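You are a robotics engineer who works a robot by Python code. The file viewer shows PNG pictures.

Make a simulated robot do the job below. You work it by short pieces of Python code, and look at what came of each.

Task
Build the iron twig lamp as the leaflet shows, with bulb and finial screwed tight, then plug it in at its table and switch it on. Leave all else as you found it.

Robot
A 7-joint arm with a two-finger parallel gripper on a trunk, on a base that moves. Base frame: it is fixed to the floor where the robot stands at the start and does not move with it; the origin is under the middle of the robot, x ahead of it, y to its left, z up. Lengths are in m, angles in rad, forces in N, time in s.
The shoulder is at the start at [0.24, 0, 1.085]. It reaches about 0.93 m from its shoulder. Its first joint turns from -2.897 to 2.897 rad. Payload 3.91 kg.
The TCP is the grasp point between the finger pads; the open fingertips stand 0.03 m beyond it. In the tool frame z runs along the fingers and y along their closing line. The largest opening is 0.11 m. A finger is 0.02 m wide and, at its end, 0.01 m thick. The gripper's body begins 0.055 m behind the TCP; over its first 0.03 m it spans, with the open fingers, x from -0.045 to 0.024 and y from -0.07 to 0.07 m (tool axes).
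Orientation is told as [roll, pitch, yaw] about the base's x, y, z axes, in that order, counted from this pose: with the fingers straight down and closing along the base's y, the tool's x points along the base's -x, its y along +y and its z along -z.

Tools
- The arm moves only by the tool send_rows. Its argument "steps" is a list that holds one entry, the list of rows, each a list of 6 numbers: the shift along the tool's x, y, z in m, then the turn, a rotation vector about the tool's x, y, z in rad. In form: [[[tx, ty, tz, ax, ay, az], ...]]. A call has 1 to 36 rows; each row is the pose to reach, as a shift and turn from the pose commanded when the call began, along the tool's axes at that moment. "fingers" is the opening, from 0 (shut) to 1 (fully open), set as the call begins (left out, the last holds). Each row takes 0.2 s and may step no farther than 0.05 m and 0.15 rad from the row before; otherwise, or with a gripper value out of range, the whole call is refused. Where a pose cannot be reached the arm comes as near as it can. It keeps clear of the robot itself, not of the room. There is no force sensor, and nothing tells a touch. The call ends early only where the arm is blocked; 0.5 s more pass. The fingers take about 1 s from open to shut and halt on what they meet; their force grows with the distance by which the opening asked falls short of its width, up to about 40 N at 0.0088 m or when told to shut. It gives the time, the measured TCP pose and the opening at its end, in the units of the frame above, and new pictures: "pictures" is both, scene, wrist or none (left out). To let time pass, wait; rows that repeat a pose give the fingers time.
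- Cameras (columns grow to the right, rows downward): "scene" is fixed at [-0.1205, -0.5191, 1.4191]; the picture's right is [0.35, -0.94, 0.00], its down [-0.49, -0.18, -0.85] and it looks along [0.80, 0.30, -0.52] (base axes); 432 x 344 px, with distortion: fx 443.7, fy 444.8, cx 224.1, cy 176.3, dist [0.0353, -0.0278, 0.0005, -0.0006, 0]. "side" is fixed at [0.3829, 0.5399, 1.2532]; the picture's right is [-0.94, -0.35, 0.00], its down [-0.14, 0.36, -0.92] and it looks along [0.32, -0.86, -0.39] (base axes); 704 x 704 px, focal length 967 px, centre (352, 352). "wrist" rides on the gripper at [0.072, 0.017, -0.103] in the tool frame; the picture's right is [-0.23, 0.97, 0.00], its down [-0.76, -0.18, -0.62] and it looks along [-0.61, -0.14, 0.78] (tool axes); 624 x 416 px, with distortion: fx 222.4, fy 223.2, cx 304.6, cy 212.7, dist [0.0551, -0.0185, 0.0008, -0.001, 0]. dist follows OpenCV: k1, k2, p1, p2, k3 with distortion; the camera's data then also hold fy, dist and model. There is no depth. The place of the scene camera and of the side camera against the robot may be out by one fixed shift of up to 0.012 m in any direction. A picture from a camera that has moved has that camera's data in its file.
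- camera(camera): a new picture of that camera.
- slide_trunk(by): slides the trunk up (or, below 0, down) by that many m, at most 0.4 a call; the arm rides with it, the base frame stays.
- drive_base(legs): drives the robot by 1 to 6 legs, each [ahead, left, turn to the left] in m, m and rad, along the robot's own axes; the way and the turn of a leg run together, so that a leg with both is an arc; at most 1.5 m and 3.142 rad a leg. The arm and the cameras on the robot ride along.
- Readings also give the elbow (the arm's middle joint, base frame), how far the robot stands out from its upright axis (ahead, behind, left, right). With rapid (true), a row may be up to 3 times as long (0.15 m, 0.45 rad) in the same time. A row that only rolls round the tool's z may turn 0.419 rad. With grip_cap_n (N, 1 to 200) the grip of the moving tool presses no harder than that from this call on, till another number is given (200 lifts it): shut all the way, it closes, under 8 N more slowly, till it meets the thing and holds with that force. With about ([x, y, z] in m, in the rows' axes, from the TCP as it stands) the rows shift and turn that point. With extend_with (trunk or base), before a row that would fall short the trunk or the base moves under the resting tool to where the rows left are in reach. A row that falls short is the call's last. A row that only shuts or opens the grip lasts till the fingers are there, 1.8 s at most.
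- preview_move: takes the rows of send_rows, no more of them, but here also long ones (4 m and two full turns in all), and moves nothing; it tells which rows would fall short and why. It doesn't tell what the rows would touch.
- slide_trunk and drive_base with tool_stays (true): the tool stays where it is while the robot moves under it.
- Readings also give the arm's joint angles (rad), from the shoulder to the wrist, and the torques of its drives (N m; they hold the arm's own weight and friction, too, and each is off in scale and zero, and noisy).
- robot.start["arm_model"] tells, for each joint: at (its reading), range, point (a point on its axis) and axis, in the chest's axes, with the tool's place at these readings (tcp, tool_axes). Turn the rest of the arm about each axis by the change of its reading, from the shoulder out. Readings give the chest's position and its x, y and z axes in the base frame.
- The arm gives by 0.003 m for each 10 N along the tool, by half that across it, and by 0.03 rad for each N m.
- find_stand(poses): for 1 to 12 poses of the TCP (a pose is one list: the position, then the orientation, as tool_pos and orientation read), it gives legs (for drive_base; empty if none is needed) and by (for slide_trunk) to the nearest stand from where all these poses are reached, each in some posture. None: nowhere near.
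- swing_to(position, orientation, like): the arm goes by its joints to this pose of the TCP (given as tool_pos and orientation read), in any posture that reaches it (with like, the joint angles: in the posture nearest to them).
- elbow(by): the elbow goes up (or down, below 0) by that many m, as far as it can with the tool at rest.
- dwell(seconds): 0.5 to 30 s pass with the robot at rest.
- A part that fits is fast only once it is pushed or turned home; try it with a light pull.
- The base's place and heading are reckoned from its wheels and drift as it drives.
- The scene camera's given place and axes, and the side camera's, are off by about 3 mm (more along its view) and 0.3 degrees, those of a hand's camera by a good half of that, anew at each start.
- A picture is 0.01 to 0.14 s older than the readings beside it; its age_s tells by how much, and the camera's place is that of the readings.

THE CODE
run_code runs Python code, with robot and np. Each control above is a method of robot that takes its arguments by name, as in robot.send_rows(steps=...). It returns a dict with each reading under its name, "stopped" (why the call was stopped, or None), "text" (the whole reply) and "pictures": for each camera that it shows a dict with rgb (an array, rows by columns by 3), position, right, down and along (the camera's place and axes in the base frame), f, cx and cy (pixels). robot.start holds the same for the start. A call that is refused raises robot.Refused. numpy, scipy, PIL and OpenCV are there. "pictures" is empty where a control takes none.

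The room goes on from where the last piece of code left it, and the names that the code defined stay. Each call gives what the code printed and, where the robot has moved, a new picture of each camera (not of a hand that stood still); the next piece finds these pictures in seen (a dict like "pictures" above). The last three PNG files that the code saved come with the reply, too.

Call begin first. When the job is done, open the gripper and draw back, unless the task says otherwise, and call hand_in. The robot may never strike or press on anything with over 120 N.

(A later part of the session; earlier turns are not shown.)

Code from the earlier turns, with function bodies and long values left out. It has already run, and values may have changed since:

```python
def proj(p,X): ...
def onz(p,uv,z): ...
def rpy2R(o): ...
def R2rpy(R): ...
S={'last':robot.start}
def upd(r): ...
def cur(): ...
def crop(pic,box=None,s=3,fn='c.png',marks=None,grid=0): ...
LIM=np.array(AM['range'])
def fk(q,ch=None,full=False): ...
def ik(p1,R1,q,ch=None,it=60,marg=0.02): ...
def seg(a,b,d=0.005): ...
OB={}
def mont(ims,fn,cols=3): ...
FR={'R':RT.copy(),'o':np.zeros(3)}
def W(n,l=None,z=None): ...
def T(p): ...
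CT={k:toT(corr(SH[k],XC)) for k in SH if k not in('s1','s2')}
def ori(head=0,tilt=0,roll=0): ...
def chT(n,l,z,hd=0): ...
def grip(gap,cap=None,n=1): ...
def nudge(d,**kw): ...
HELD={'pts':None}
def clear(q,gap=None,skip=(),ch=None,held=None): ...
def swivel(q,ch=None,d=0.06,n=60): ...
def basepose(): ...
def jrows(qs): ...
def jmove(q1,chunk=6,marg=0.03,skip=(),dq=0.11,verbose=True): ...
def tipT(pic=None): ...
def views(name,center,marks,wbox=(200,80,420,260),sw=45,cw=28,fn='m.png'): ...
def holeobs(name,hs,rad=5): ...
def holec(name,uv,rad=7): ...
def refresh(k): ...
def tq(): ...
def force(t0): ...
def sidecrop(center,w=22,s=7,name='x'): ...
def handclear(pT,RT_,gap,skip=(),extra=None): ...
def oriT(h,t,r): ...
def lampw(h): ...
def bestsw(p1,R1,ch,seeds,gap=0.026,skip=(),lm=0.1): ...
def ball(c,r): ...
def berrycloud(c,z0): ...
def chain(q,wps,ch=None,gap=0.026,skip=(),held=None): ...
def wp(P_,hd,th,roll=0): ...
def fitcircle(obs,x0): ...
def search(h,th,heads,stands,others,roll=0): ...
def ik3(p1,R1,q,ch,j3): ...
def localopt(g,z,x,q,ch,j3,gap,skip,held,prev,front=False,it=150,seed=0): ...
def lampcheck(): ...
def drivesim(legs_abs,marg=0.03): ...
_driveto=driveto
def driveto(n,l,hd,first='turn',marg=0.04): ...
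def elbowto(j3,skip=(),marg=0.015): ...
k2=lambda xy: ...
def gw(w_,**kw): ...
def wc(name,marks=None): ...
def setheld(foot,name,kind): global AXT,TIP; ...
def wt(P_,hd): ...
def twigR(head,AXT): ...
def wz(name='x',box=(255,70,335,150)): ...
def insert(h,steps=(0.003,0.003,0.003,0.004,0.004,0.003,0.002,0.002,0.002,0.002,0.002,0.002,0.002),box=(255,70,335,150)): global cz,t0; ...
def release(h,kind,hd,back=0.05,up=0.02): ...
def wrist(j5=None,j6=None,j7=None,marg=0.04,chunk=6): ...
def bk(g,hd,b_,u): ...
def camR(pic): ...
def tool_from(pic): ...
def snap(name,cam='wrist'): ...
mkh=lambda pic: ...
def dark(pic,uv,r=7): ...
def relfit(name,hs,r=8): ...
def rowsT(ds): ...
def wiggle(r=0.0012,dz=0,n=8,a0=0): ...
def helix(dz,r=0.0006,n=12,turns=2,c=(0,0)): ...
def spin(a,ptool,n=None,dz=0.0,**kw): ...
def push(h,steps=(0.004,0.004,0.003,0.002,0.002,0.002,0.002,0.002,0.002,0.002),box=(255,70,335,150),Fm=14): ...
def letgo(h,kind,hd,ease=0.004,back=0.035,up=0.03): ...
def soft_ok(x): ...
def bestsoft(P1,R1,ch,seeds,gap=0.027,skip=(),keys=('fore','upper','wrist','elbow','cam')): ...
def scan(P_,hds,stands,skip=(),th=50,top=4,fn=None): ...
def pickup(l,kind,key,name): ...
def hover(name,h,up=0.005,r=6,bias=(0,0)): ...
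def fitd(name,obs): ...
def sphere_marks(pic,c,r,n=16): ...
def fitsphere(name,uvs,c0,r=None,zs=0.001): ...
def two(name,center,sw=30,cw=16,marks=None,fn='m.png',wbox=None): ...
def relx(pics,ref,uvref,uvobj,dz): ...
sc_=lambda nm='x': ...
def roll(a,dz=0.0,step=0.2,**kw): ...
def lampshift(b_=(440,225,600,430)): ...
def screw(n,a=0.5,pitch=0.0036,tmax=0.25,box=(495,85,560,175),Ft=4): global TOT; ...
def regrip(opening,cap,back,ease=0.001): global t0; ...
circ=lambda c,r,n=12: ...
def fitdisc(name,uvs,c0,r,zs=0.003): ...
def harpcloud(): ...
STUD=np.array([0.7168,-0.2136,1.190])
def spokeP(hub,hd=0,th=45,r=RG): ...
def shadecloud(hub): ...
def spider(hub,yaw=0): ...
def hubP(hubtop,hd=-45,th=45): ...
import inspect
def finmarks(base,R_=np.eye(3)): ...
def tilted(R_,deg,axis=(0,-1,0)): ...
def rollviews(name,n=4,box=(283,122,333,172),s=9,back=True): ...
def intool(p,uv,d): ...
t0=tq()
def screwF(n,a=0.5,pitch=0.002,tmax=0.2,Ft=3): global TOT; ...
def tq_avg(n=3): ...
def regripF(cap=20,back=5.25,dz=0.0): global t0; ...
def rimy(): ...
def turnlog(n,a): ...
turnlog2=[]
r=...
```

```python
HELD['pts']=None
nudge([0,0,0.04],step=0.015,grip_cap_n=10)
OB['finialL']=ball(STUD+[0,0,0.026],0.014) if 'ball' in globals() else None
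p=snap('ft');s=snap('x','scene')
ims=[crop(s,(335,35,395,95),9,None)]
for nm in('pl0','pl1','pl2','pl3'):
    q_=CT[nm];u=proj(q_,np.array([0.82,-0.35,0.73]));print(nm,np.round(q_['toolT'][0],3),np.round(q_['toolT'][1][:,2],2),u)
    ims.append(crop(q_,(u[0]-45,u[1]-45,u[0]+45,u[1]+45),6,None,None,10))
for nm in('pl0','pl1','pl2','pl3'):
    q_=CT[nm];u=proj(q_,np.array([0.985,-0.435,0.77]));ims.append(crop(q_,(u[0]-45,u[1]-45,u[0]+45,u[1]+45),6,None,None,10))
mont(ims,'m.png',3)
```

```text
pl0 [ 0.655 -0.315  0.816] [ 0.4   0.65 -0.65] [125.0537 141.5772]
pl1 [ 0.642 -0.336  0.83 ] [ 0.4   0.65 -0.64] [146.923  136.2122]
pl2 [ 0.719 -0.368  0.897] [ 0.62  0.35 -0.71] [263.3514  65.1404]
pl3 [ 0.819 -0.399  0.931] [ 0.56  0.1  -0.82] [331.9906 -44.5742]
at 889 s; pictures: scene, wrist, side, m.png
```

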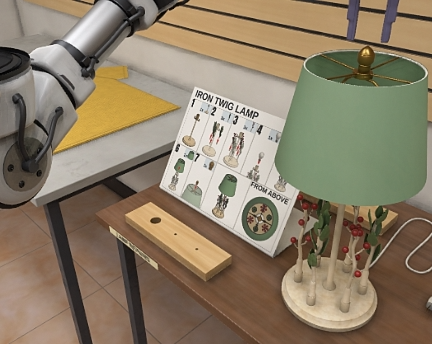

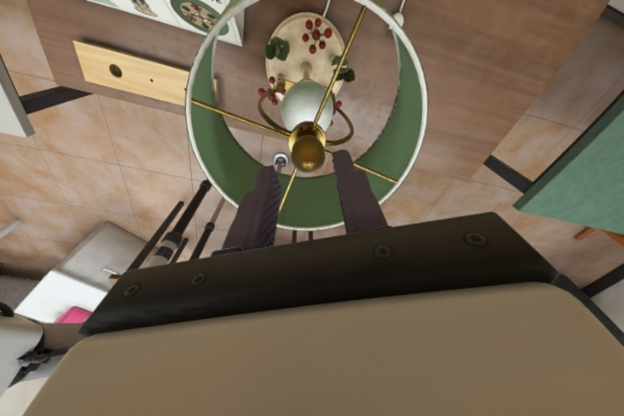

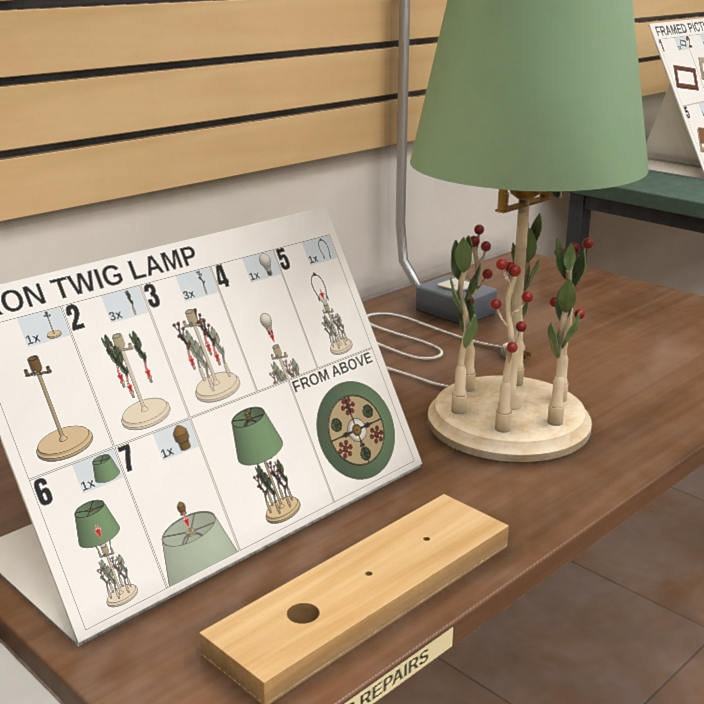

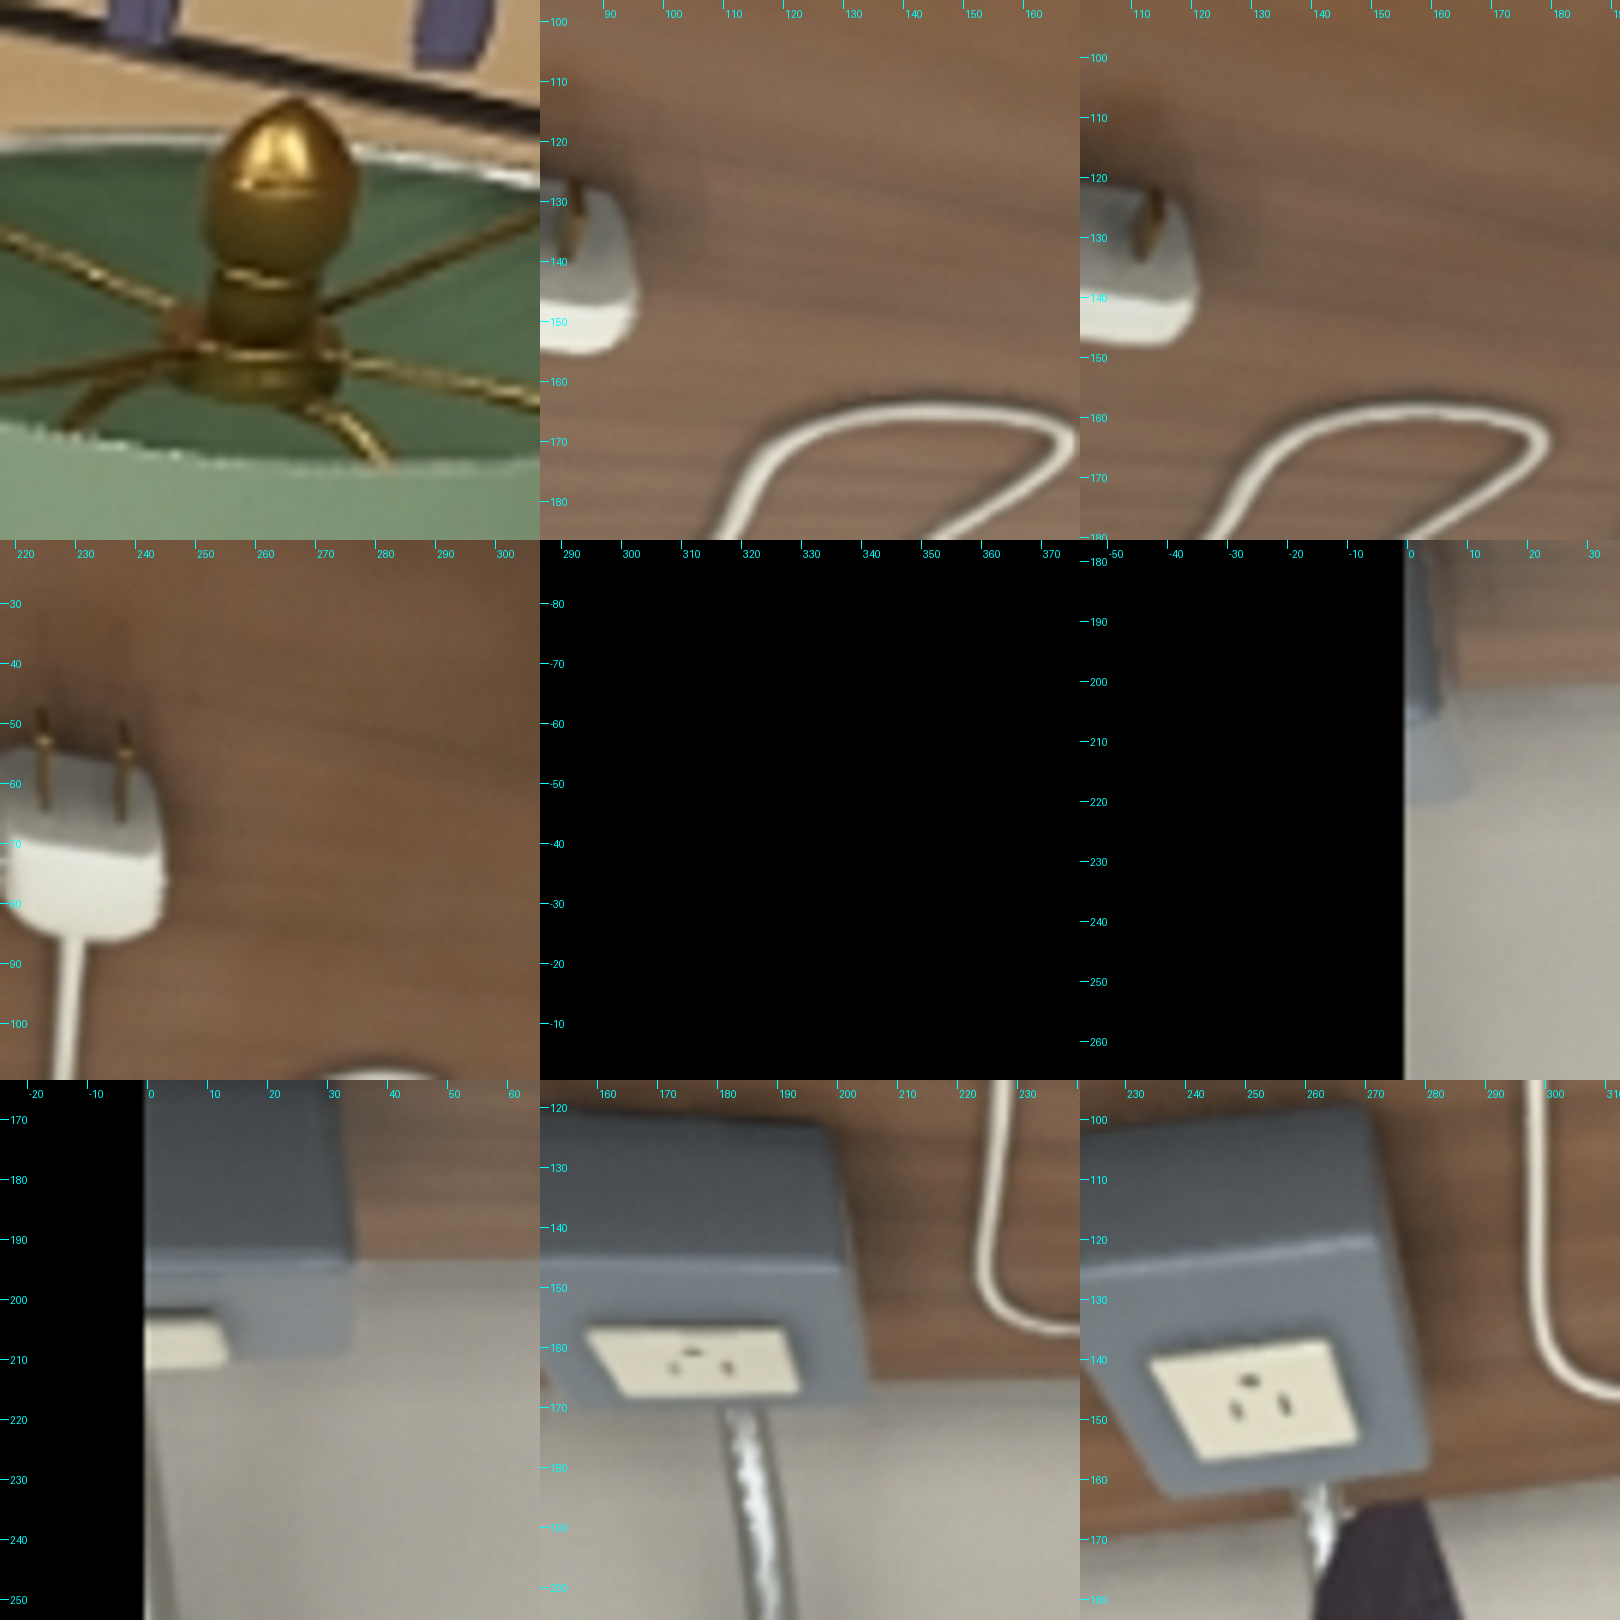

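```python
print({k:(np.round(v.min(0),2),np.round(v.max(0),2)) for k,v in OB.items() if v is not None})
print(onz(CT['pl2'],(231.5,71),0.737),onz(CT['pl2'],(229.5,86),0.733),onz(CT['pl3'],(252.3,148.3),0.772),onz(CT['pl2'],(177,163.3),0.772))
```

```text
{'table': (array([ 0.52, -0.79,  0.72]), array([1.15, 0.38, 0.72])), 'wall': (array([ 1.14, -0.9 ,  0.72]), array([1.17, 0.6 , 1.65])), 'pipe': (array([ 1.1 , -0.46,  0.75]), array([ 1.12, -0.43,  1.6 ])), 'leaflet': (array([ 0.72, -0.06,  0.72]), array([0.91, 0.36, 0.99])), 'lamp': (array([ 0.62, -0.31,  0.72]), array([ 0.81, -0.11,  1.04])), 'rack1': (array([ 0.56, -0.02,  0.74]), array([0.64, 0.28, 0.74])), 'rack2': (array([ 0.97, -0.2 ,  0.74]), array([1.05, 0.16, 0.74])), 'box': (array([ 0.95, -0.47,  0.76]), array([ 1.04, -0.4 ,  0.76])), 'table2': (array([0.4 , 0.42, 0.82]), array([1.13, 0.92, 0.82])), 'L3': (array([ 0.63, -0.23,  0.77]), array([ 0.68, -0.19,  0.96])), 'table3': (array([ 0.52, -1.5 ,  0.85]), array([ 1.14, -0.9 ,  0.85])), 'T5': (array([ 0.73, -0.29,  0.77]), array([ 0.77, -0.24,  0.96])), 'T1': (array([ 0.73, -0.18,  0.77]), array([ 0.77, -0.13,  0.96])), 'T0': (array([ 0.76, -0.23,  0.77]), array([ 0.8 , -0.19,  0.95])), 'T4': (array([ 0.66, -0.29,  0.77]), array([ 0.71, -0.24,  0.95])), 'T2': (array([ 0.66, -0.18,  0.77]), array([ 0.71, -0.13,  0.95])), 'bulbL': (array([ 0.69, -0.24,  1.04]), array([ 0.75, -0.18,  1.13])), 'harpL': (array([ 0.7 , -0.26,  0.99]), array([ 0.73, -0.16,  1.2 ])), 'shadeL': (array([ 0.59, -0.34,  1.03]), array([ 0.84, -0.09,  1.2 ])), 'finialL': (array([ 0.7 , -0.23,  1.2 ]), array([ 0.73, -0.2 ,  1.23]))}
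[ 0.8255 -0.3832  0.737 ] [ 0.8532 -0.384   0.733 ] [ 0.9998 -0.4624  0.772 ] [ 0.9873 -0.462   0.772 ]
at 889 s; pictures: none, as the robot has not moved
```

```python
OB['box']=np.array([(n,l,z) for n in np.linspace(0.95,1.05,6) for l in np.linspace(-0.50,-0.42,5) for z in(0.74,0.765)])
OB['pipe']=np.vstack([OB['pipe'],OB['pipe']+[0,-0.02,0],seg([1.05,-0.46,0.75],[1.11,-0.46,0.77]) if False else OB['pipe'][:1]])
def tipP(tip,hd,th,rl=180): R_=oriT(hd,th,rl);return np.array(tip)-R_[:,2]*0.03,ori(hd,th,rl)
PG=tipP([0.838,-0.383,0.724],0,-22);PI=tipP([1.003,-0.46,0.782],0,68)
seeds=[np.array(x) for x in([0.68,1.74,2.14,1.15,-1.15,-1.35,1.19],[-0.4,2.0,1.4,1.4,-2.0,-1.8,1.5],[0.5,1.0,-1.5,1.5,1.2,-1.3,0],[1.0,0.3,0,1.5,0,-1.3,0],[1.2,1.5,-1.7,1.5,1.5,-1.3,-1],[0,0.5,2.4,1.5,1.5,1.3,-1],[0.5,1.5,2.0,1.5,1.5,1.3,-1])]
for st in((0.17,-0.62,1.16),(0.2,-0.55,1.16),(0.17,-0.62,1.0),(0.2,-0.7,1.1)):
    ch=chT(*st);print(st)
    for nm,P_ in(('grasp',PG),('ins',PI)):
        seen_=[]
        for s_ in seeds:
            q,ok=ik(W(P_[0]),P_[1],s_,ch,150)
            if not ok: continue
            Qs=swivel(q,ch,0.1,40)
            key=tuple(np.round(min(Qs,key=lambda x:x[2]),0))
            if key in seen_: continue
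            seen_.append(key)
            good=[x for x in Qs if min(v[0] for k,v in clear(x,0.04,(),ch).items() if k in('fore','upper','wrist','elbow','cam'))>0.04 and (np.minimum(x-LIM[:,0],LIM[:,1]-x)>0.15).all()]
            if good: print('  ',nm,len(good),np.round(good[0],2),np.round(good[-1],2),'elb',np.round(T(fk(good[0],ch,True)[2][3]),2),np.round(T(fk(good[-1],ch,True)[2][3]),2))
```

```text
(0.17, -0.62, 1.16)
   grasp 21 [ 0.05  1.68 -2.37  1.33  2.33 -1.06 -2.28] [ 0.26  0.89 -1.29  1.33  1.17 -1.85 -2.14] elb [ 0.77 -0.61  1.17] [ 0.69 -0.66  0.94]
   ins 16 [-1.67  0.57  1.71  1.81 -0.3  -0.53  2.85] [-1.45  1.13  2.03  1.81  0.29 -0.53  1.65] elb [ 0.43 -0.43  0.86] [ 0.48 -0.31  0.99]
   ins 22 [ 0.29  1.58 -2.41  1.81  0.06 -1.32 -0.78] [ 0.89  0.46 -1.64  1.81 -0.5  -1.01 -2.08] elb [ 0.76 -0.7   1.14] [ 0.54 -0.72  0.84]
   ins 12 [ 1.48 -0.59 -1.43  1.81 -0.29 -0.52  2.83] [ 1.63 -0.99 -1.2   1.81  0.15 -0.49  1.95] elb [ 0.43 -0.42  0.86] [ 0.46 -0.33  0.95]
   ins 1 [-1.7   0.36  1.56  1.81  2.69  0.61  0.09] [-1.7   0.36  1.56  1.81  2.69  0.61  0.09] elb [ 0.43 -0.49  0.82] [ 0.43 -0.49  0.82]
(0.2, -0.55, 1.16)
   grasp 19 [ 0.23  1.73 -2.38  1.57  2.23 -0.98 -2.25] [ 0.54  0.94 -1.52  1.57  1.27 -1.81 -2.1 ] elb [ 0.79 -0.61  1.19] [ 0.71 -0.67  0.95]
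   ins 10 [-1.85  0.45  1.93  1.96 -0.09 -0.62  2.79] [-1.59  0.83  2.    1.96  0.2  -0.64  2.08] elb [ 0.43 -0.4   0.83] [ 0.47 -0.29  0.91]
   ins 20 [ 0.55  1.54 -2.4   1.96 -0.13 -1.33 -0.87] [ 1.28  0.52 -1.93  1.96 -0.45 -0.95 -2.1 ] elb [ 0.76 -0.72  1.12] [ 0.52 -0.7   0.84]
   ins 10 [ 1.54 -0.81 -1.15  1.96  0.19 -0.64  2.12] [ 1.27 -0.43 -1.21  1.96 -0.11 -0.62  2.82] elb [ 0.46 -0.3   0.9 ] [ 0.43 -0.41  0.83]
   ins 20 [ 0.57  1.52 -2.39  1.96 -0.14 -1.33 -0.89] [ 1.29  0.51 -1.93  1.96 -0.45 -0.94 -2.12] elb [ 0.75 -0.72  1.12] [ 0.52 -0.7   0.84]
(0.17, -0.62, 1.0)
   grasp 17 [ 0.12  2.01 -2.29  1.51  2.51 -1.19 -2.27] [ 0.32  1.31 -1.44  1.51  1.67 -1.82 -1.92] elb [ 0.75 -0.63  1.13] [ 0.75 -0.7   0.91]
   ins 3 [-1.52  1.04  1.63  2.07 -0.36 -0.77  2.37] [-1.51  1.15  1.69  2.07 -0.31 -0.73  2.23] elb [ 0.46 -0.31  0.82] [ 0.46 -0.3   0.85]
   ins 12 [ 0.35  1.99 -2.29  2.07  0.35 -1.26 -0.81] [ 0.66  1.4  -1.83  2.07  0.09 -1.41 -1.48] elb [ 0.74 -0.71  1.13] [ 0.71 -0.81  0.93]
(0.2, -0.7, 1.1)
   grasp 21 [-0.12  1.82 -2.4   1.37  2.51 -1.05 -2.2 ] [ 0.11  1.03 -1.32  1.37  1.35 -1.82 -1.92] elb [ 0.79 -0.64  1.16] [ 0.75 -0.7   0.92]
   ins 20 [-1.75  0.85  1.72  1.89 -0.54 -0.5   2.82] [-1.53  1.44  2.1   1.89  0.36 -0.43  1.33] elb [ 0.42 -0.43  0.86] [ 0.48 -0.35  1.04]
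   ins 15 [ 0.06  1.76 -2.41  1.89  0.33 -1.41 -0.71] [ 0.48  1.06 -1.85  1.89 -0.19 -1.47 -1.53] elb [ 0.8  -0.7   1.14] [ 0.73 -0.81  0.92]
   ins 5 [ 1.39 -0.84 -1.42  1.89 -0.55 -0.51  2.83] [ 1.42 -1.   -1.33  1.89 -0.39 -0.44  2.53] elb [ 0.42 -0.43  0.86] [ 0.43 -0.4   0.9 ]
   ins 7 [-1.78  0.68  1.62  1.89  2.49  0.6  -0.05] [-1.73  0.95  1.78  1.89  2.69  0.46 -0.5 ] elb [ 0.43 -0.47  0.82] [ 0.43 -0.41  0.88]
at 889 s; pictures: none, as the robot has not moved
```

```python
keys=('fore','upper','wrist','elbow','cam')
def scan(P_,ch,seeds,marg=0.15,gap=0.04):
    out=[]
    for s_ in seeds:
        q,ok=ik(W(P_[0]),P_[1],s_,ch,150)
        if not ok: continue
        for x in swivel(q,ch,0.1,30):
            if (np.minimum(x-LIM[:,0],LIM[:,1]-x)>marg).all():
                c_=clear(x,gap,(),ch);out.append((min((v[0],k,v[1]) for k,v in c_.items() if k in keys),x))
    return out
for tl in(-22,-14):
  PG=tipP([0.838,-0.383,0.724],0,tl)
  for st in((0.2,-0.62,1.16),(0.2,-0.72,1.16),(0.2,-0.8,1.16),(0.2,-0.72,1.16,0.4),(0.2,-0.8,1.16,0.4),(0.2,-0.8,1.0,0.4)):
    ch=chT(*st);o=scan(PG,ch,[np.array([0.0,1.7,2.2,1.4,-2.0,-1.2,2.0]),np.array([-0.5,1.7,2.2,1.4,-2.0,-1.2,-2.5])])
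    o=[x for x in o if x[1][2]>0]
    if o:
        b=max(o,key=lambda x:x[0][0]);print(tl,st,b[0],np.round(b[1],2),np.round(T(fk(b[1],ch,True)[2][3]),2))
    else: print(tl,st,None)
```

```text
-22 (0.2, -0.62, 1.16) (-0.034, 'fore', 'shadeL') [-1.23  1.23  1.77  1.46 -1.36 -1.71  2.85] [ 0.58 -0.31  1.03]
-22 (0.2, -0.72, 1.16) None
-22 (0.2, -0.8, 1.16) (0.041, 'cam', 'box') [-1.17  1.05  1.25  0.91 -0.86 -1.85 -2.82] [ 0.6  -0.52  0.99]
-22 (0.2, -0.72, 1.16, 0.4) None
-22 (0.2, -0.8, 1.16, 0.4) None
-22 (0.2, -0.8, 1.0, 0.4) None
-14 (0.2, -0.62, 1.16) (-0.007, 'fore', 'shadeL') [-1.35  1.16  1.72  1.59 -1.23 -1.68  2.84] [ 0.55 -0.31  1.01]
-14 (0.2, -0.72, 1.16) None
-14 (0.2, -0.8, 1.16) None
-14 (0.2, -0.72, 1.16, 0.4) (-0.04, 'fore', 'shadeL') [-0.87  1.28  1.8   1.51 -1.35 -1.56  2.84] [ 0.55 -0.31  1.05]
-14 (0.2, -0.8, 1.16, 0.4) None
-14 (0.2, -0.8, 1.0, 0.4) None
at 889 s; pictures: none, as the robot has not moved
```

```python
print(S['last']['joint angles'],np.round(FR['R'].T@cur()[1],2))
q0=np.array(S['last']['joint angles'])
wps=[([0.69,-0.20,1.31],ori(0,15,150)),([0.60,-0.14,1.34],ori(-10,55,150))]
Q=chain(q0,wps,gap=0.036)
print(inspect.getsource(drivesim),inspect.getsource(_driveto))
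```

```text
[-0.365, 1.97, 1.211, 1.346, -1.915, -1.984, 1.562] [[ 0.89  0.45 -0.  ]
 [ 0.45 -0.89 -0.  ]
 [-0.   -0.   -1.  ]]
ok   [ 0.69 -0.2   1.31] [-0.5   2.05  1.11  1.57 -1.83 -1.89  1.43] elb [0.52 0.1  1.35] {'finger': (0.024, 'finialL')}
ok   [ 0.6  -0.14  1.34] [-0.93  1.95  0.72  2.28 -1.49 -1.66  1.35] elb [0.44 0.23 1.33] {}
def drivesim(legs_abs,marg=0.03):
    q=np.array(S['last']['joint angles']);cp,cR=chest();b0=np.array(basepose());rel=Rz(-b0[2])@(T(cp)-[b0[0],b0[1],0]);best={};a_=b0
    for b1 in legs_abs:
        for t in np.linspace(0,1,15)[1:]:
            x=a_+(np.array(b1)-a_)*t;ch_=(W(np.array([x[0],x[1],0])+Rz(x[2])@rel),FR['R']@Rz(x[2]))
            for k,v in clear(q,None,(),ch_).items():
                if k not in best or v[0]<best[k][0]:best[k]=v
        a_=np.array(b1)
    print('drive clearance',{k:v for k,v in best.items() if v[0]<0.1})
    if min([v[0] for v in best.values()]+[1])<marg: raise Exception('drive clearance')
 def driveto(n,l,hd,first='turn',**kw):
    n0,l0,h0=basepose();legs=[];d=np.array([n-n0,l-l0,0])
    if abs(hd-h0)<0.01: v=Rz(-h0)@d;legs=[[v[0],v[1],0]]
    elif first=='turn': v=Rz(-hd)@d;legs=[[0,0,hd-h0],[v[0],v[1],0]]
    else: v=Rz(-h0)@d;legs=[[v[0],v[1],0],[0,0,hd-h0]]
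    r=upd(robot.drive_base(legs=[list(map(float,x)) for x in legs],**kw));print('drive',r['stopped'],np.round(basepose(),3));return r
at 889 s; pictures: none, as the robot has not moved
```

```python
gw(([0.70,-0.205,1.305],ori(0,12,153)))
gw(([0.61,-0.15,1.35],ori(-10,55,150)))
driveto(0.04,-0.62,0.0)
print(S['last']['joint angles'],T(cur()[0]))
```

```text
[ 0.702 -0.207  1.305] [-0.443, 2.028, 1.131, 1.491, -1.827, -1.92, 1.515] {}
[ 0.609 -0.15   1.35 ] [-0.892, 1.972, 0.74, 2.229, -1.468, -1.67, 1.353] {}
drive clearance {}
drive None [ 0.033 -0.633 -0.017]
[-0.89, 1.97, 0.74, 2.227, -1.47, -1.67, 1.356] [ 0.6532 -0.7703  1.3488]
at 897 s; pictures: scene, wrist, side
```

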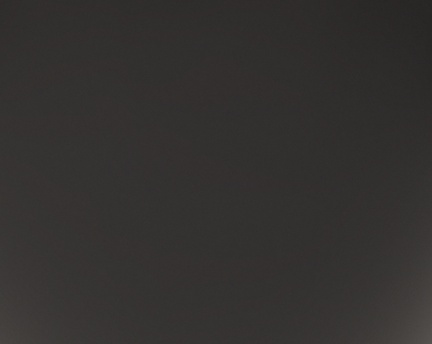

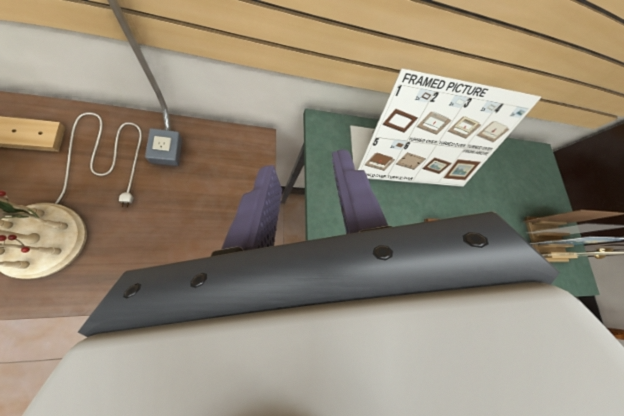

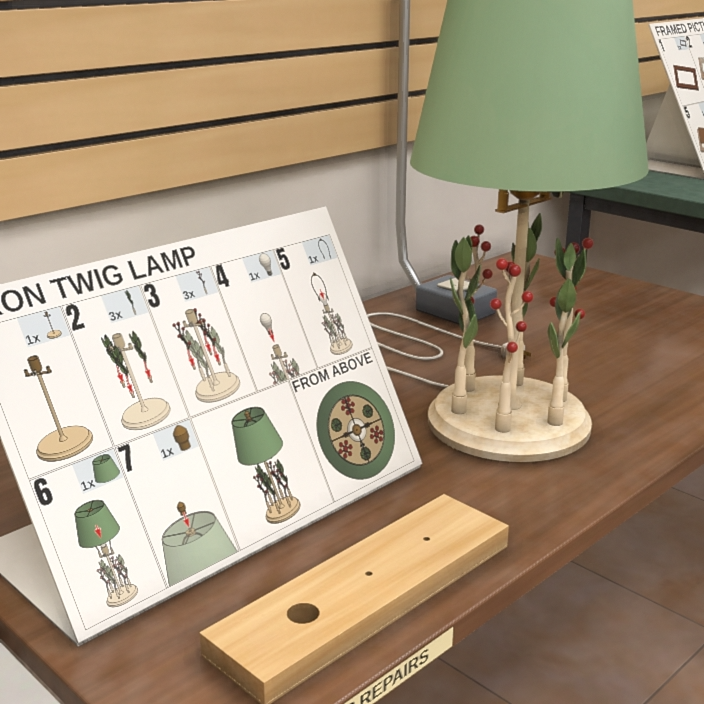

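```python
OB['leaflet3']=np.array([(n,l,0.85+(n-0.72)*1.6) for n in np.linspace(0.72,0.92,6) for l in np.linspace(-1.45,-0.98,10)])
q0=np.array(S['last']['joint angles'])
A_=([0.86,-0.66,1.33],ori(0,78,180))
qA=chain(q0,[A_],gap=0.036)[-1]
Qs=swivel(qA,None,0.15,80)
for x in Qs[::3]:
    c_=clear(x);print(np.round(x,2),np.round(T(fk(x,None,True)[2][3]),2),min((v[0],k,v[1]) for k,v in c_.items()) if c_ else None)
```

```text
ok   [ 0.86 -0.66  1.33] [-1.03  1.84  1.16  2.04 -0.76 -1.2   1.91] elb [ 0.48 -0.36  1.28] {}
[-0.14  1.06  0.2   2.04 -0.07 -1.72  2.96] [ 0.6  -0.6   1.02] None
[-0.38  1.13  0.45  2.04 -0.23 -1.68  2.74] [ 0.6  -0.53  1.04] None
[-0.6   1.26  0.68  2.04 -0.4  -1.61  2.51] [ 0.58 -0.46  1.08] (0.101, 'fore', 'shadeL')
[-0.79  1.44  0.88  2.04 -0.55 -1.49  2.28] [ 0.55 -0.4   1.14] (0.077, 'fore', 'shadeL')
[-0.94  1.67  1.06  2.04 -0.69 -1.33  2.05] [ 0.51 -0.37  1.22] (0.092, 'fore', 'shadeL')
[-1.07  1.93  1.2   2.04 -0.79 -1.14  1.83] [ 0.47 -0.36  1.31] (0.161, 'fore', 'shadeL')
at 897 s; pictures: none, as the robot has not moved
```

```python
A_=([0.86,-0.70,1.33],ori(0,78,180))
qA=chain(q0,[A_],gap=0.036)[-1]
qq=qA.copy();qq[6]=-2.9
Qs=swivel(qq,None,0.15,120);Qs=[x for x in Qs if x[2]<=qA[2]+0.01]
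if Qs[0][2]<Qs[-1][2]: Qs=Qs[::-1]
for x in Qs[::3]+[Qs[-1]]:
    c_=clear(x);print(np.round(x,2),np.round(T(fk(x,None,True)[2][3]),2),min((v[0],k,v[1]) for k,v in c_.items()) if c_ else None)
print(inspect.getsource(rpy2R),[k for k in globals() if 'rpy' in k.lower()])
```

```text
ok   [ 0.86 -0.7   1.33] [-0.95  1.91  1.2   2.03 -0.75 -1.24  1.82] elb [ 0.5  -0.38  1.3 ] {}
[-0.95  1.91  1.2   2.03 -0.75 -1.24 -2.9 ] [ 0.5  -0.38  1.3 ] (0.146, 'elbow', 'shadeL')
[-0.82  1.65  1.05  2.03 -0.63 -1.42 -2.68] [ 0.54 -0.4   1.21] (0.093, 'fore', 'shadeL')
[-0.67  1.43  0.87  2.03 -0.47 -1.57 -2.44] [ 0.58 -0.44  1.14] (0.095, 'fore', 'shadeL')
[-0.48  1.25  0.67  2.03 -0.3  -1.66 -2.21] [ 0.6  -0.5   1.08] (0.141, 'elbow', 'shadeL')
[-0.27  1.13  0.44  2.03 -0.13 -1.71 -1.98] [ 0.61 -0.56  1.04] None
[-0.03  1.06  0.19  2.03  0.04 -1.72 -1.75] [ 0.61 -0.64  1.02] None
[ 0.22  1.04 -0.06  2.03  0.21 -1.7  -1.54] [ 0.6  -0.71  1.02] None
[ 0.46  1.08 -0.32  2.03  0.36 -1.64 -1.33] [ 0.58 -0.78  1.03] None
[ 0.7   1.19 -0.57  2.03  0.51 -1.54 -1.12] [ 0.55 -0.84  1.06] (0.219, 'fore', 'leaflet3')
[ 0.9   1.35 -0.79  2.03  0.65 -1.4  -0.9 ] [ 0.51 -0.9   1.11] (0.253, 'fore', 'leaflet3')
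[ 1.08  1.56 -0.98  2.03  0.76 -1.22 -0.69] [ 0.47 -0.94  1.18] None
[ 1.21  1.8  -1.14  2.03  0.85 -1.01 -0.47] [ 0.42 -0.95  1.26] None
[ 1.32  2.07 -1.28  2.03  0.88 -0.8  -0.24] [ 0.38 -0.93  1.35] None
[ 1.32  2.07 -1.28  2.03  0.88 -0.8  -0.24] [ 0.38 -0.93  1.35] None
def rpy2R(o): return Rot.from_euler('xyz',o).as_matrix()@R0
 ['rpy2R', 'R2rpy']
at 897 s; pictures: none, as the robot has not moved
```

```python
gw(A_)
roll(-4.1,step=0.35);print(S['last']['joint angles'])
def swingq(q1,marg=0.05):
    q0=np.array(S['last']['joint angles'])
    for t in np.linspace(0,1,8):
        bad={k:v for k,v in clear(q0+(q1-q0)*t).items() if v[0]<marg}
        if bad: raise Exception(str(bad))
    p,R=fk(q1)
    r=upd(robot.swing_to(position=list(map(float,p)),orientation=list(map(float,R2rpy(R))),like=list(map(float,q1))))
    print(r['stopped'],r['joint angles'],np.round(T(r['tool_pos']),3),np.round(T(r['elbow']),2))
    if r['stopped'] or np.abs(np.array(r['joint angles'])-q1).max()>0.35: raise Exception('off')
for x in Qs[6:34:5]:
    x=x.copy();x[6]=-2.25;swingq(x)
```

```text
[ 0.862 -0.7    1.33 ] [-0.922, 1.847, 1.169, 2.023, -0.724, -1.283, 1.871] {}
[-0.051, 1.065, 0.215, 2.023, 0.026, -1.73, -1.155]
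None [-0.918, 1.838, 1.157, 2.026, -0.728, -1.293, -2.642] [ 0.86  -0.701  1.334] [ 0.51 -0.38  1.28]
Traceback (most recent call last):
  File "code257", line 13, in <module>
    x=x.copy();x[6]=-2.25;swingq(x)
                          ~~~~~~^^^
  File "code257", line 11, in swingq
    if r['stopped'] or np.abs(np.array(r['joint angles'])-q1).max()>0.35: raise Exception('off')
                                                                          ^^^^^^^^^^^^^^^^^^^^^^
Exception: off
at 905 s; pictures: scene, wrist, side
```

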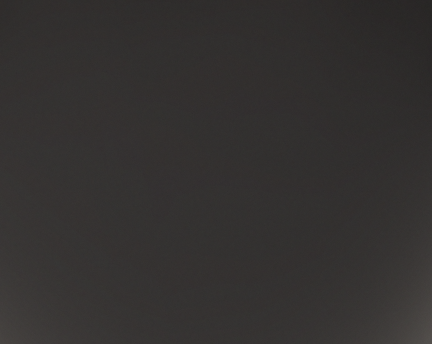

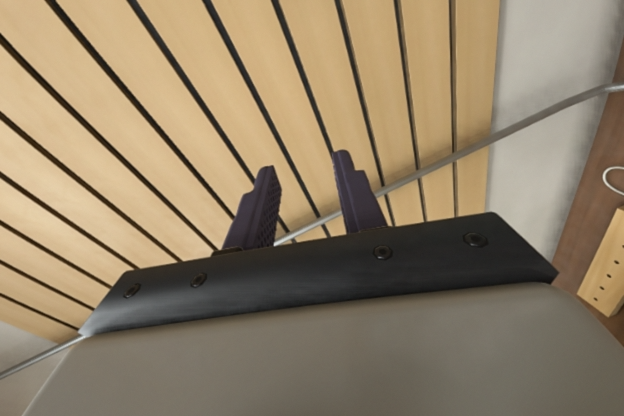

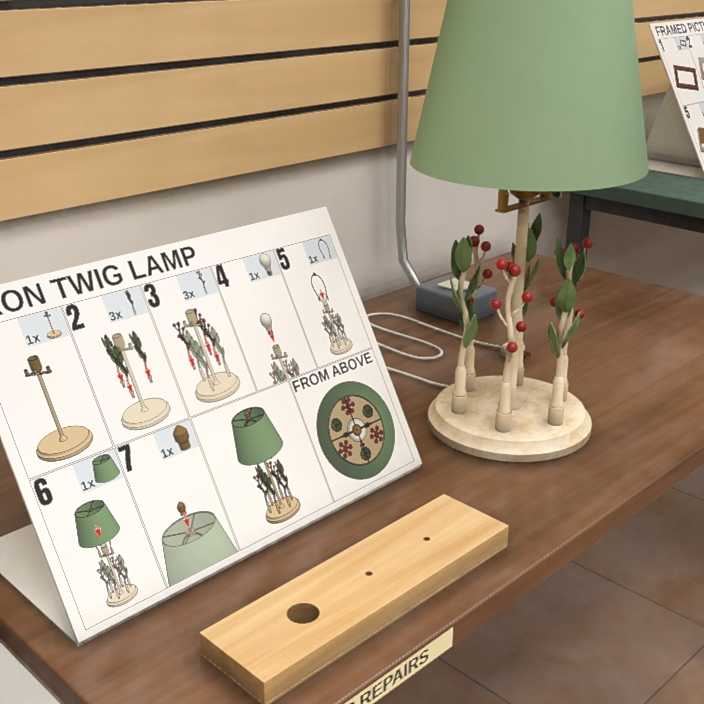

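```python
def show(r): print(r['stopped'],r['joint angles'],np.round(T(r['tool_pos']),3),np.round(T(r['elbow']),3))
show(upd(robot.elbow(by=-0.3)))
q=S['last']['joint angles']
if q[6]>-2.3: show(roll(-min(1.2,(q[6]+2.6)*1.3),step=0.3))
```

```text
None [-0.012, 1.063, 0.175, 2.025, 0.049, -1.73, -1.543] [ 0.859 -0.7    1.334] [ 0.605 -0.642  1.023]
None [0.312, 1.061, -0.162, 2.025, 0.269, -1.686, -2.464] [ 0.858 -0.7    1.332] [ 0.593 -0.735  1.021]
at 909 s; pictures: scene, wrist, side
```

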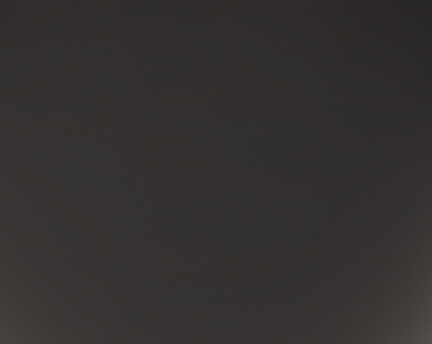

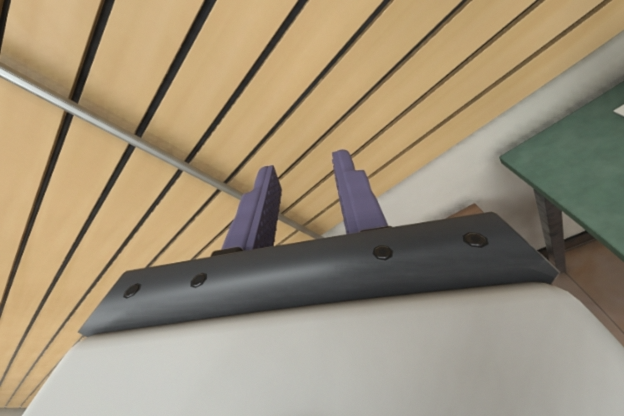

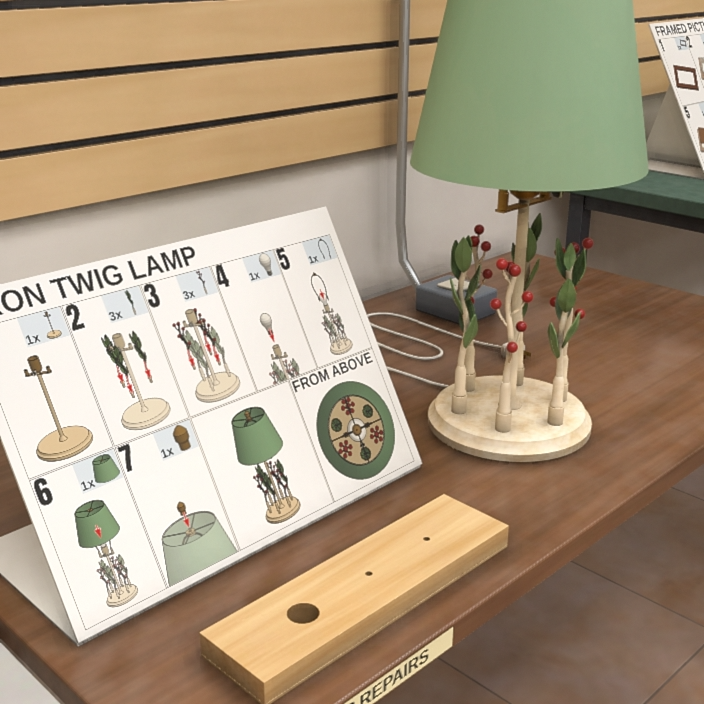

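```python
show(upd(robot.elbow(by=0.22)))
q0=np.array(S['last']['joint angles']);print(np.round(FR['R'].T@cur()[1],2))
PG=tipP([0.838,-0.383,0.724],0,-22);PI=tipP([1.003,-0.46,0.782],0,68)
wps=[([0.80,-0.62,1.15],ori(0,55,180)),([0.80,-0.58,0.98],ori(0,30,180))]
Q=chain(q0,wps,gap=0.036)
ch=chT(0.17,-0.62,1.16)
print(np.round(T(fk(Q[-1],ch)[0]),3))
wps=[([0.96,-0.47,0.88],ori(0,25,180)),([0.87,-0.41,0.87],ori(0,-10,180)),(PG[0]+[0.02,0,0.05],PG[1]),PG,(PG[0]+[0.0,0,0.08],PG[1]),([0.92,-0.45,0.87],ori(0,20,180)),(PI[0]+[0,0,0.04],PI[1]),PI]
Q2=chain(Q[-1],wps,ch,gap=0.04)
```

```text
None [1.183, 1.745, -1.094, 2.021, 0.843, -1.072, -1.541] [ 0.86  -0.701  1.333] [ 0.433 -0.952  1.247]
[[ 0.18 -0.11  0.98]
 [-0.53 -0.85 -0.  ]
 [ 0.83 -0.52 -0.21]]
ok   [ 0.8  -0.62  1.15] [ 1.13  1.86 -1.39  2.26  0.98 -1.19 -1.79] elb [ 0.45 -0.93  1.27] {}
ok   [ 0.8  -0.58  0.98] [ 0.89  1.72 -1.68  2.08  1.14 -1.22 -1.85] elb [ 0.52 -0.89  1.22] {}
[ 0.934 -0.559  0.976]
ok   [ 0.96 -0.47  0.88] [ 0.58  1.57 -1.81  1.82  1.07 -1.22 -1.77] elb [ 0.73 -0.79  1.15] {}
ok   [ 0.87 -0.41  0.87] [ 0.41  1.49 -1.72  1.62  1.65 -1.49 -1.94] elb [ 0.75 -0.73  1.13] {}
ok   [ 0.869 -0.383  0.802] [ 0.27  1.36 -1.75  1.33  1.74 -1.53 -2.09] elb [ 0.76 -0.68  1.08] {}
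ok   [ 0.849 -0.383  0.752] [ 0.27  1.29 -1.81  1.33  1.69 -1.46 -2.08] elb [ 0.75 -0.68  1.05] {'finger': (0.005, 'table')}
ok   [ 0.849 -0.383  0.832] [ 0.31  1.39 -1.73  1.45  1.76 -1.55 -2.01] elb [ 0.76 -0.69  1.09] {'finger': (0.017, 'table')}
ok   [ 0.92 -0.45  0.87] [ 0.55  1.58 -1.83  1.88  1.14 -1.26 -1.71] elb [ 0.73 -0.78  1.15] {}
ok   [ 0.975 -0.46   0.833] [ 0.53  1.41 -2.14  1.89 -0.04 -1.34 -1.15] elb [ 0.73 -0.77  1.09] {}
ok   [ 0.975 -0.46   0.793] [ 0.5   1.35 -2.19  1.81 -0.11 -1.31 -1.11] elb [ 0.73 -0.76  1.06] {'finger': (0.011, 'box')}
at 911 s; pictures: scene, wrist, side
```

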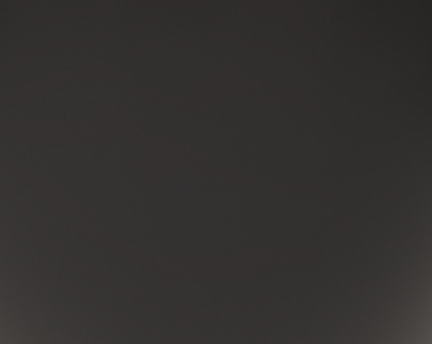

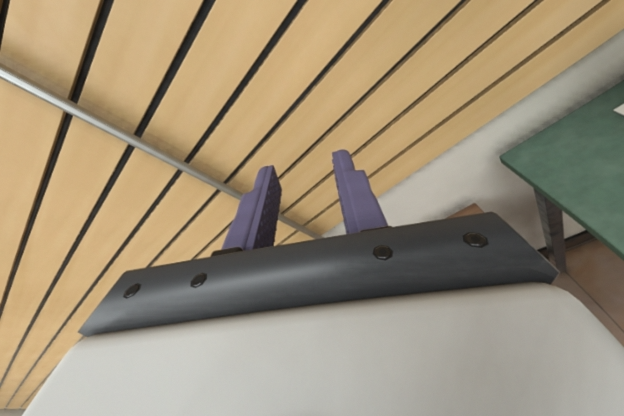

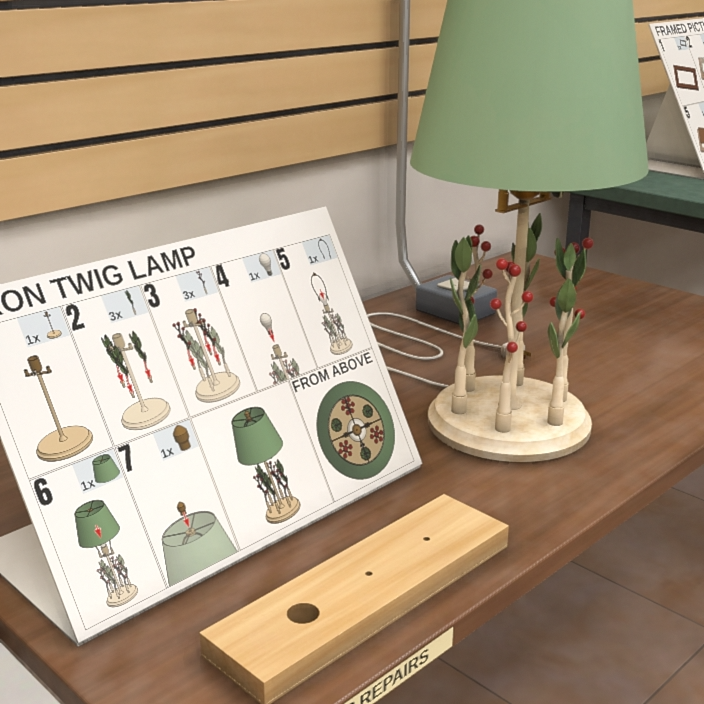

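```python
gw(([0.80,-0.62,1.15],ori(0,55,180)));gw(([0.80,-0.58,0.98],ori(0,30,180)))
driveto(0.17,-0.62,basepose()[2])
gw(([0.93,-0.47,0.90],ori(0,40,180)));p=snap('o0')
crop(p,None,2,'c.png',proj(p,np.array([[1.0,-0.46,0.767],[0.8255,-0.3832,0.737],[0.8532,-0.384,0.733]])),20)
```

```text
[ 0.799 -0.621  1.152] [1.133, 1.855, -1.395, 2.262, 0.969, -1.185, -1.787] {}
[ 0.8   -0.578  0.976] [0.881, 1.714, -1.689, 2.077, 1.127, -1.223, -1.836] {}
drive clearance {}
drive None [ 0.169 -0.615 -0.01 ]
[ 0.929 -0.469  0.902] [0.628, 1.559, -1.859, 2.065, 0.696, -1.3, -1.503] {}
at 919 s; pictures: scene, wrist, side, c.png
```

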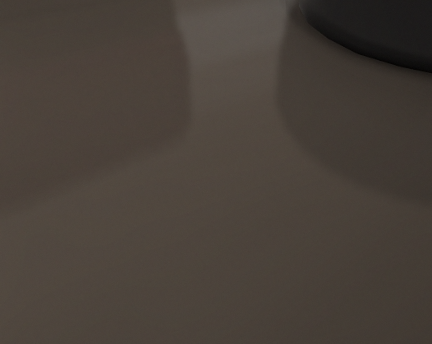

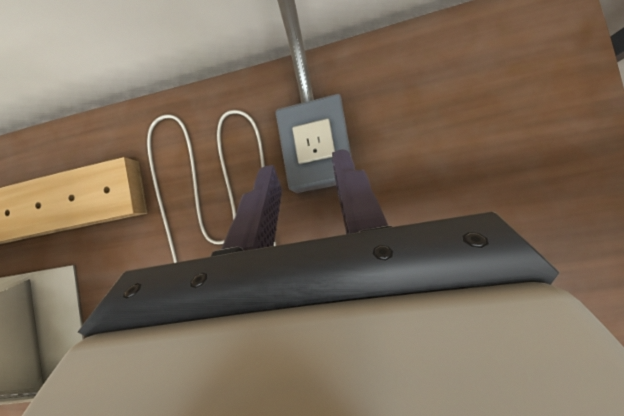

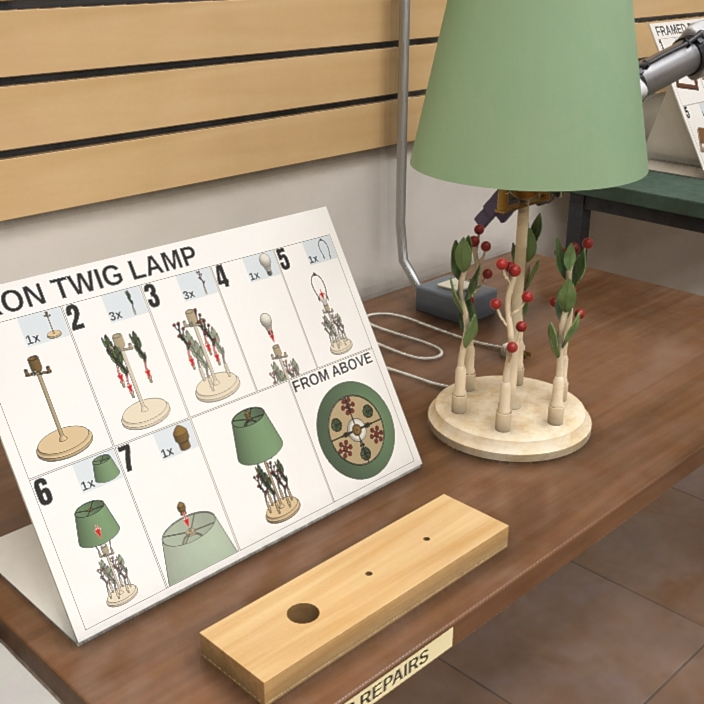

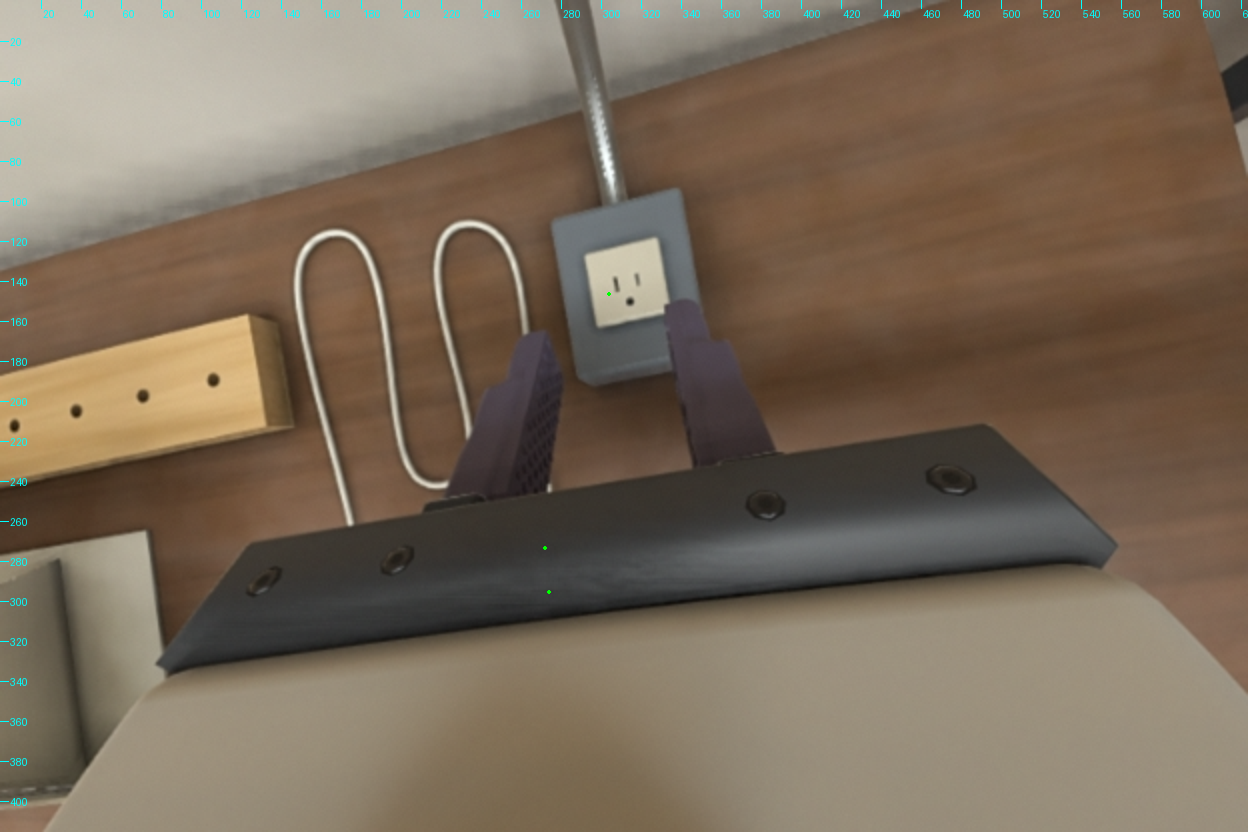

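```python
OUT=onz(CT['o0'],(313,140),0.767);print(OUT)
OB['box']=np.array([(n,l,z) for n in OUT[0]+np.linspace(-0.055,0.05,6) for l in OUT[1]+np.linspace(-0.04,0.04,5) for z in(0.74,0.765)])
ims=[]
for i,(P_,R_) in enumerate([tipP(OUT+[-0.035,0,0.035],0,30),tipP(OUT+[-0.03,-0.02,0.04],35,55),tipP(OUT+[-0.03,0.015,0.04],-20,55),tipP(OUT+[-0.03,0,0.025],0,68)]):
    gw((P_,R_));p=snap('o%d'%(i+1));u=proj(p,OUT);print(u);ims.append(crop(p,(u[0]-45,u[1]-45,u[0]+45,u[1]+45),10,None,None,5))
mont(ims,'m.png',2)
```

```text
[ 1.005  -0.4719  0.767 ]
[ 0.954 -0.472  0.828] [0.572, 1.484, -1.92, 1.84, 0.836, -1.168, -1.651] {'finger': (0.034, 'box')}
[301.3018 124.4239]
[ 0.955 -0.504  0.825] [0.908, 1.417, -2.072, 1.939, 0.215, -0.497, -1.876] {}
[309.702  154.0874]
[ 0.952 -0.451  0.823] [0.501, 1.011, -1.758, 1.81, 0.026, -1.667, -1.468] {'finger': (0.033, 'box')}
[309.5763 155.952 ]
[ 0.948 -0.471  0.804] [0.71, 1.098, -2.056, 1.908, -0.286, -1.307, -1.407] {'finger': (0.018, 'box')}
[310.1018 161.0349]
at 924 s; pictures: scene, wrist, side, m.png
```

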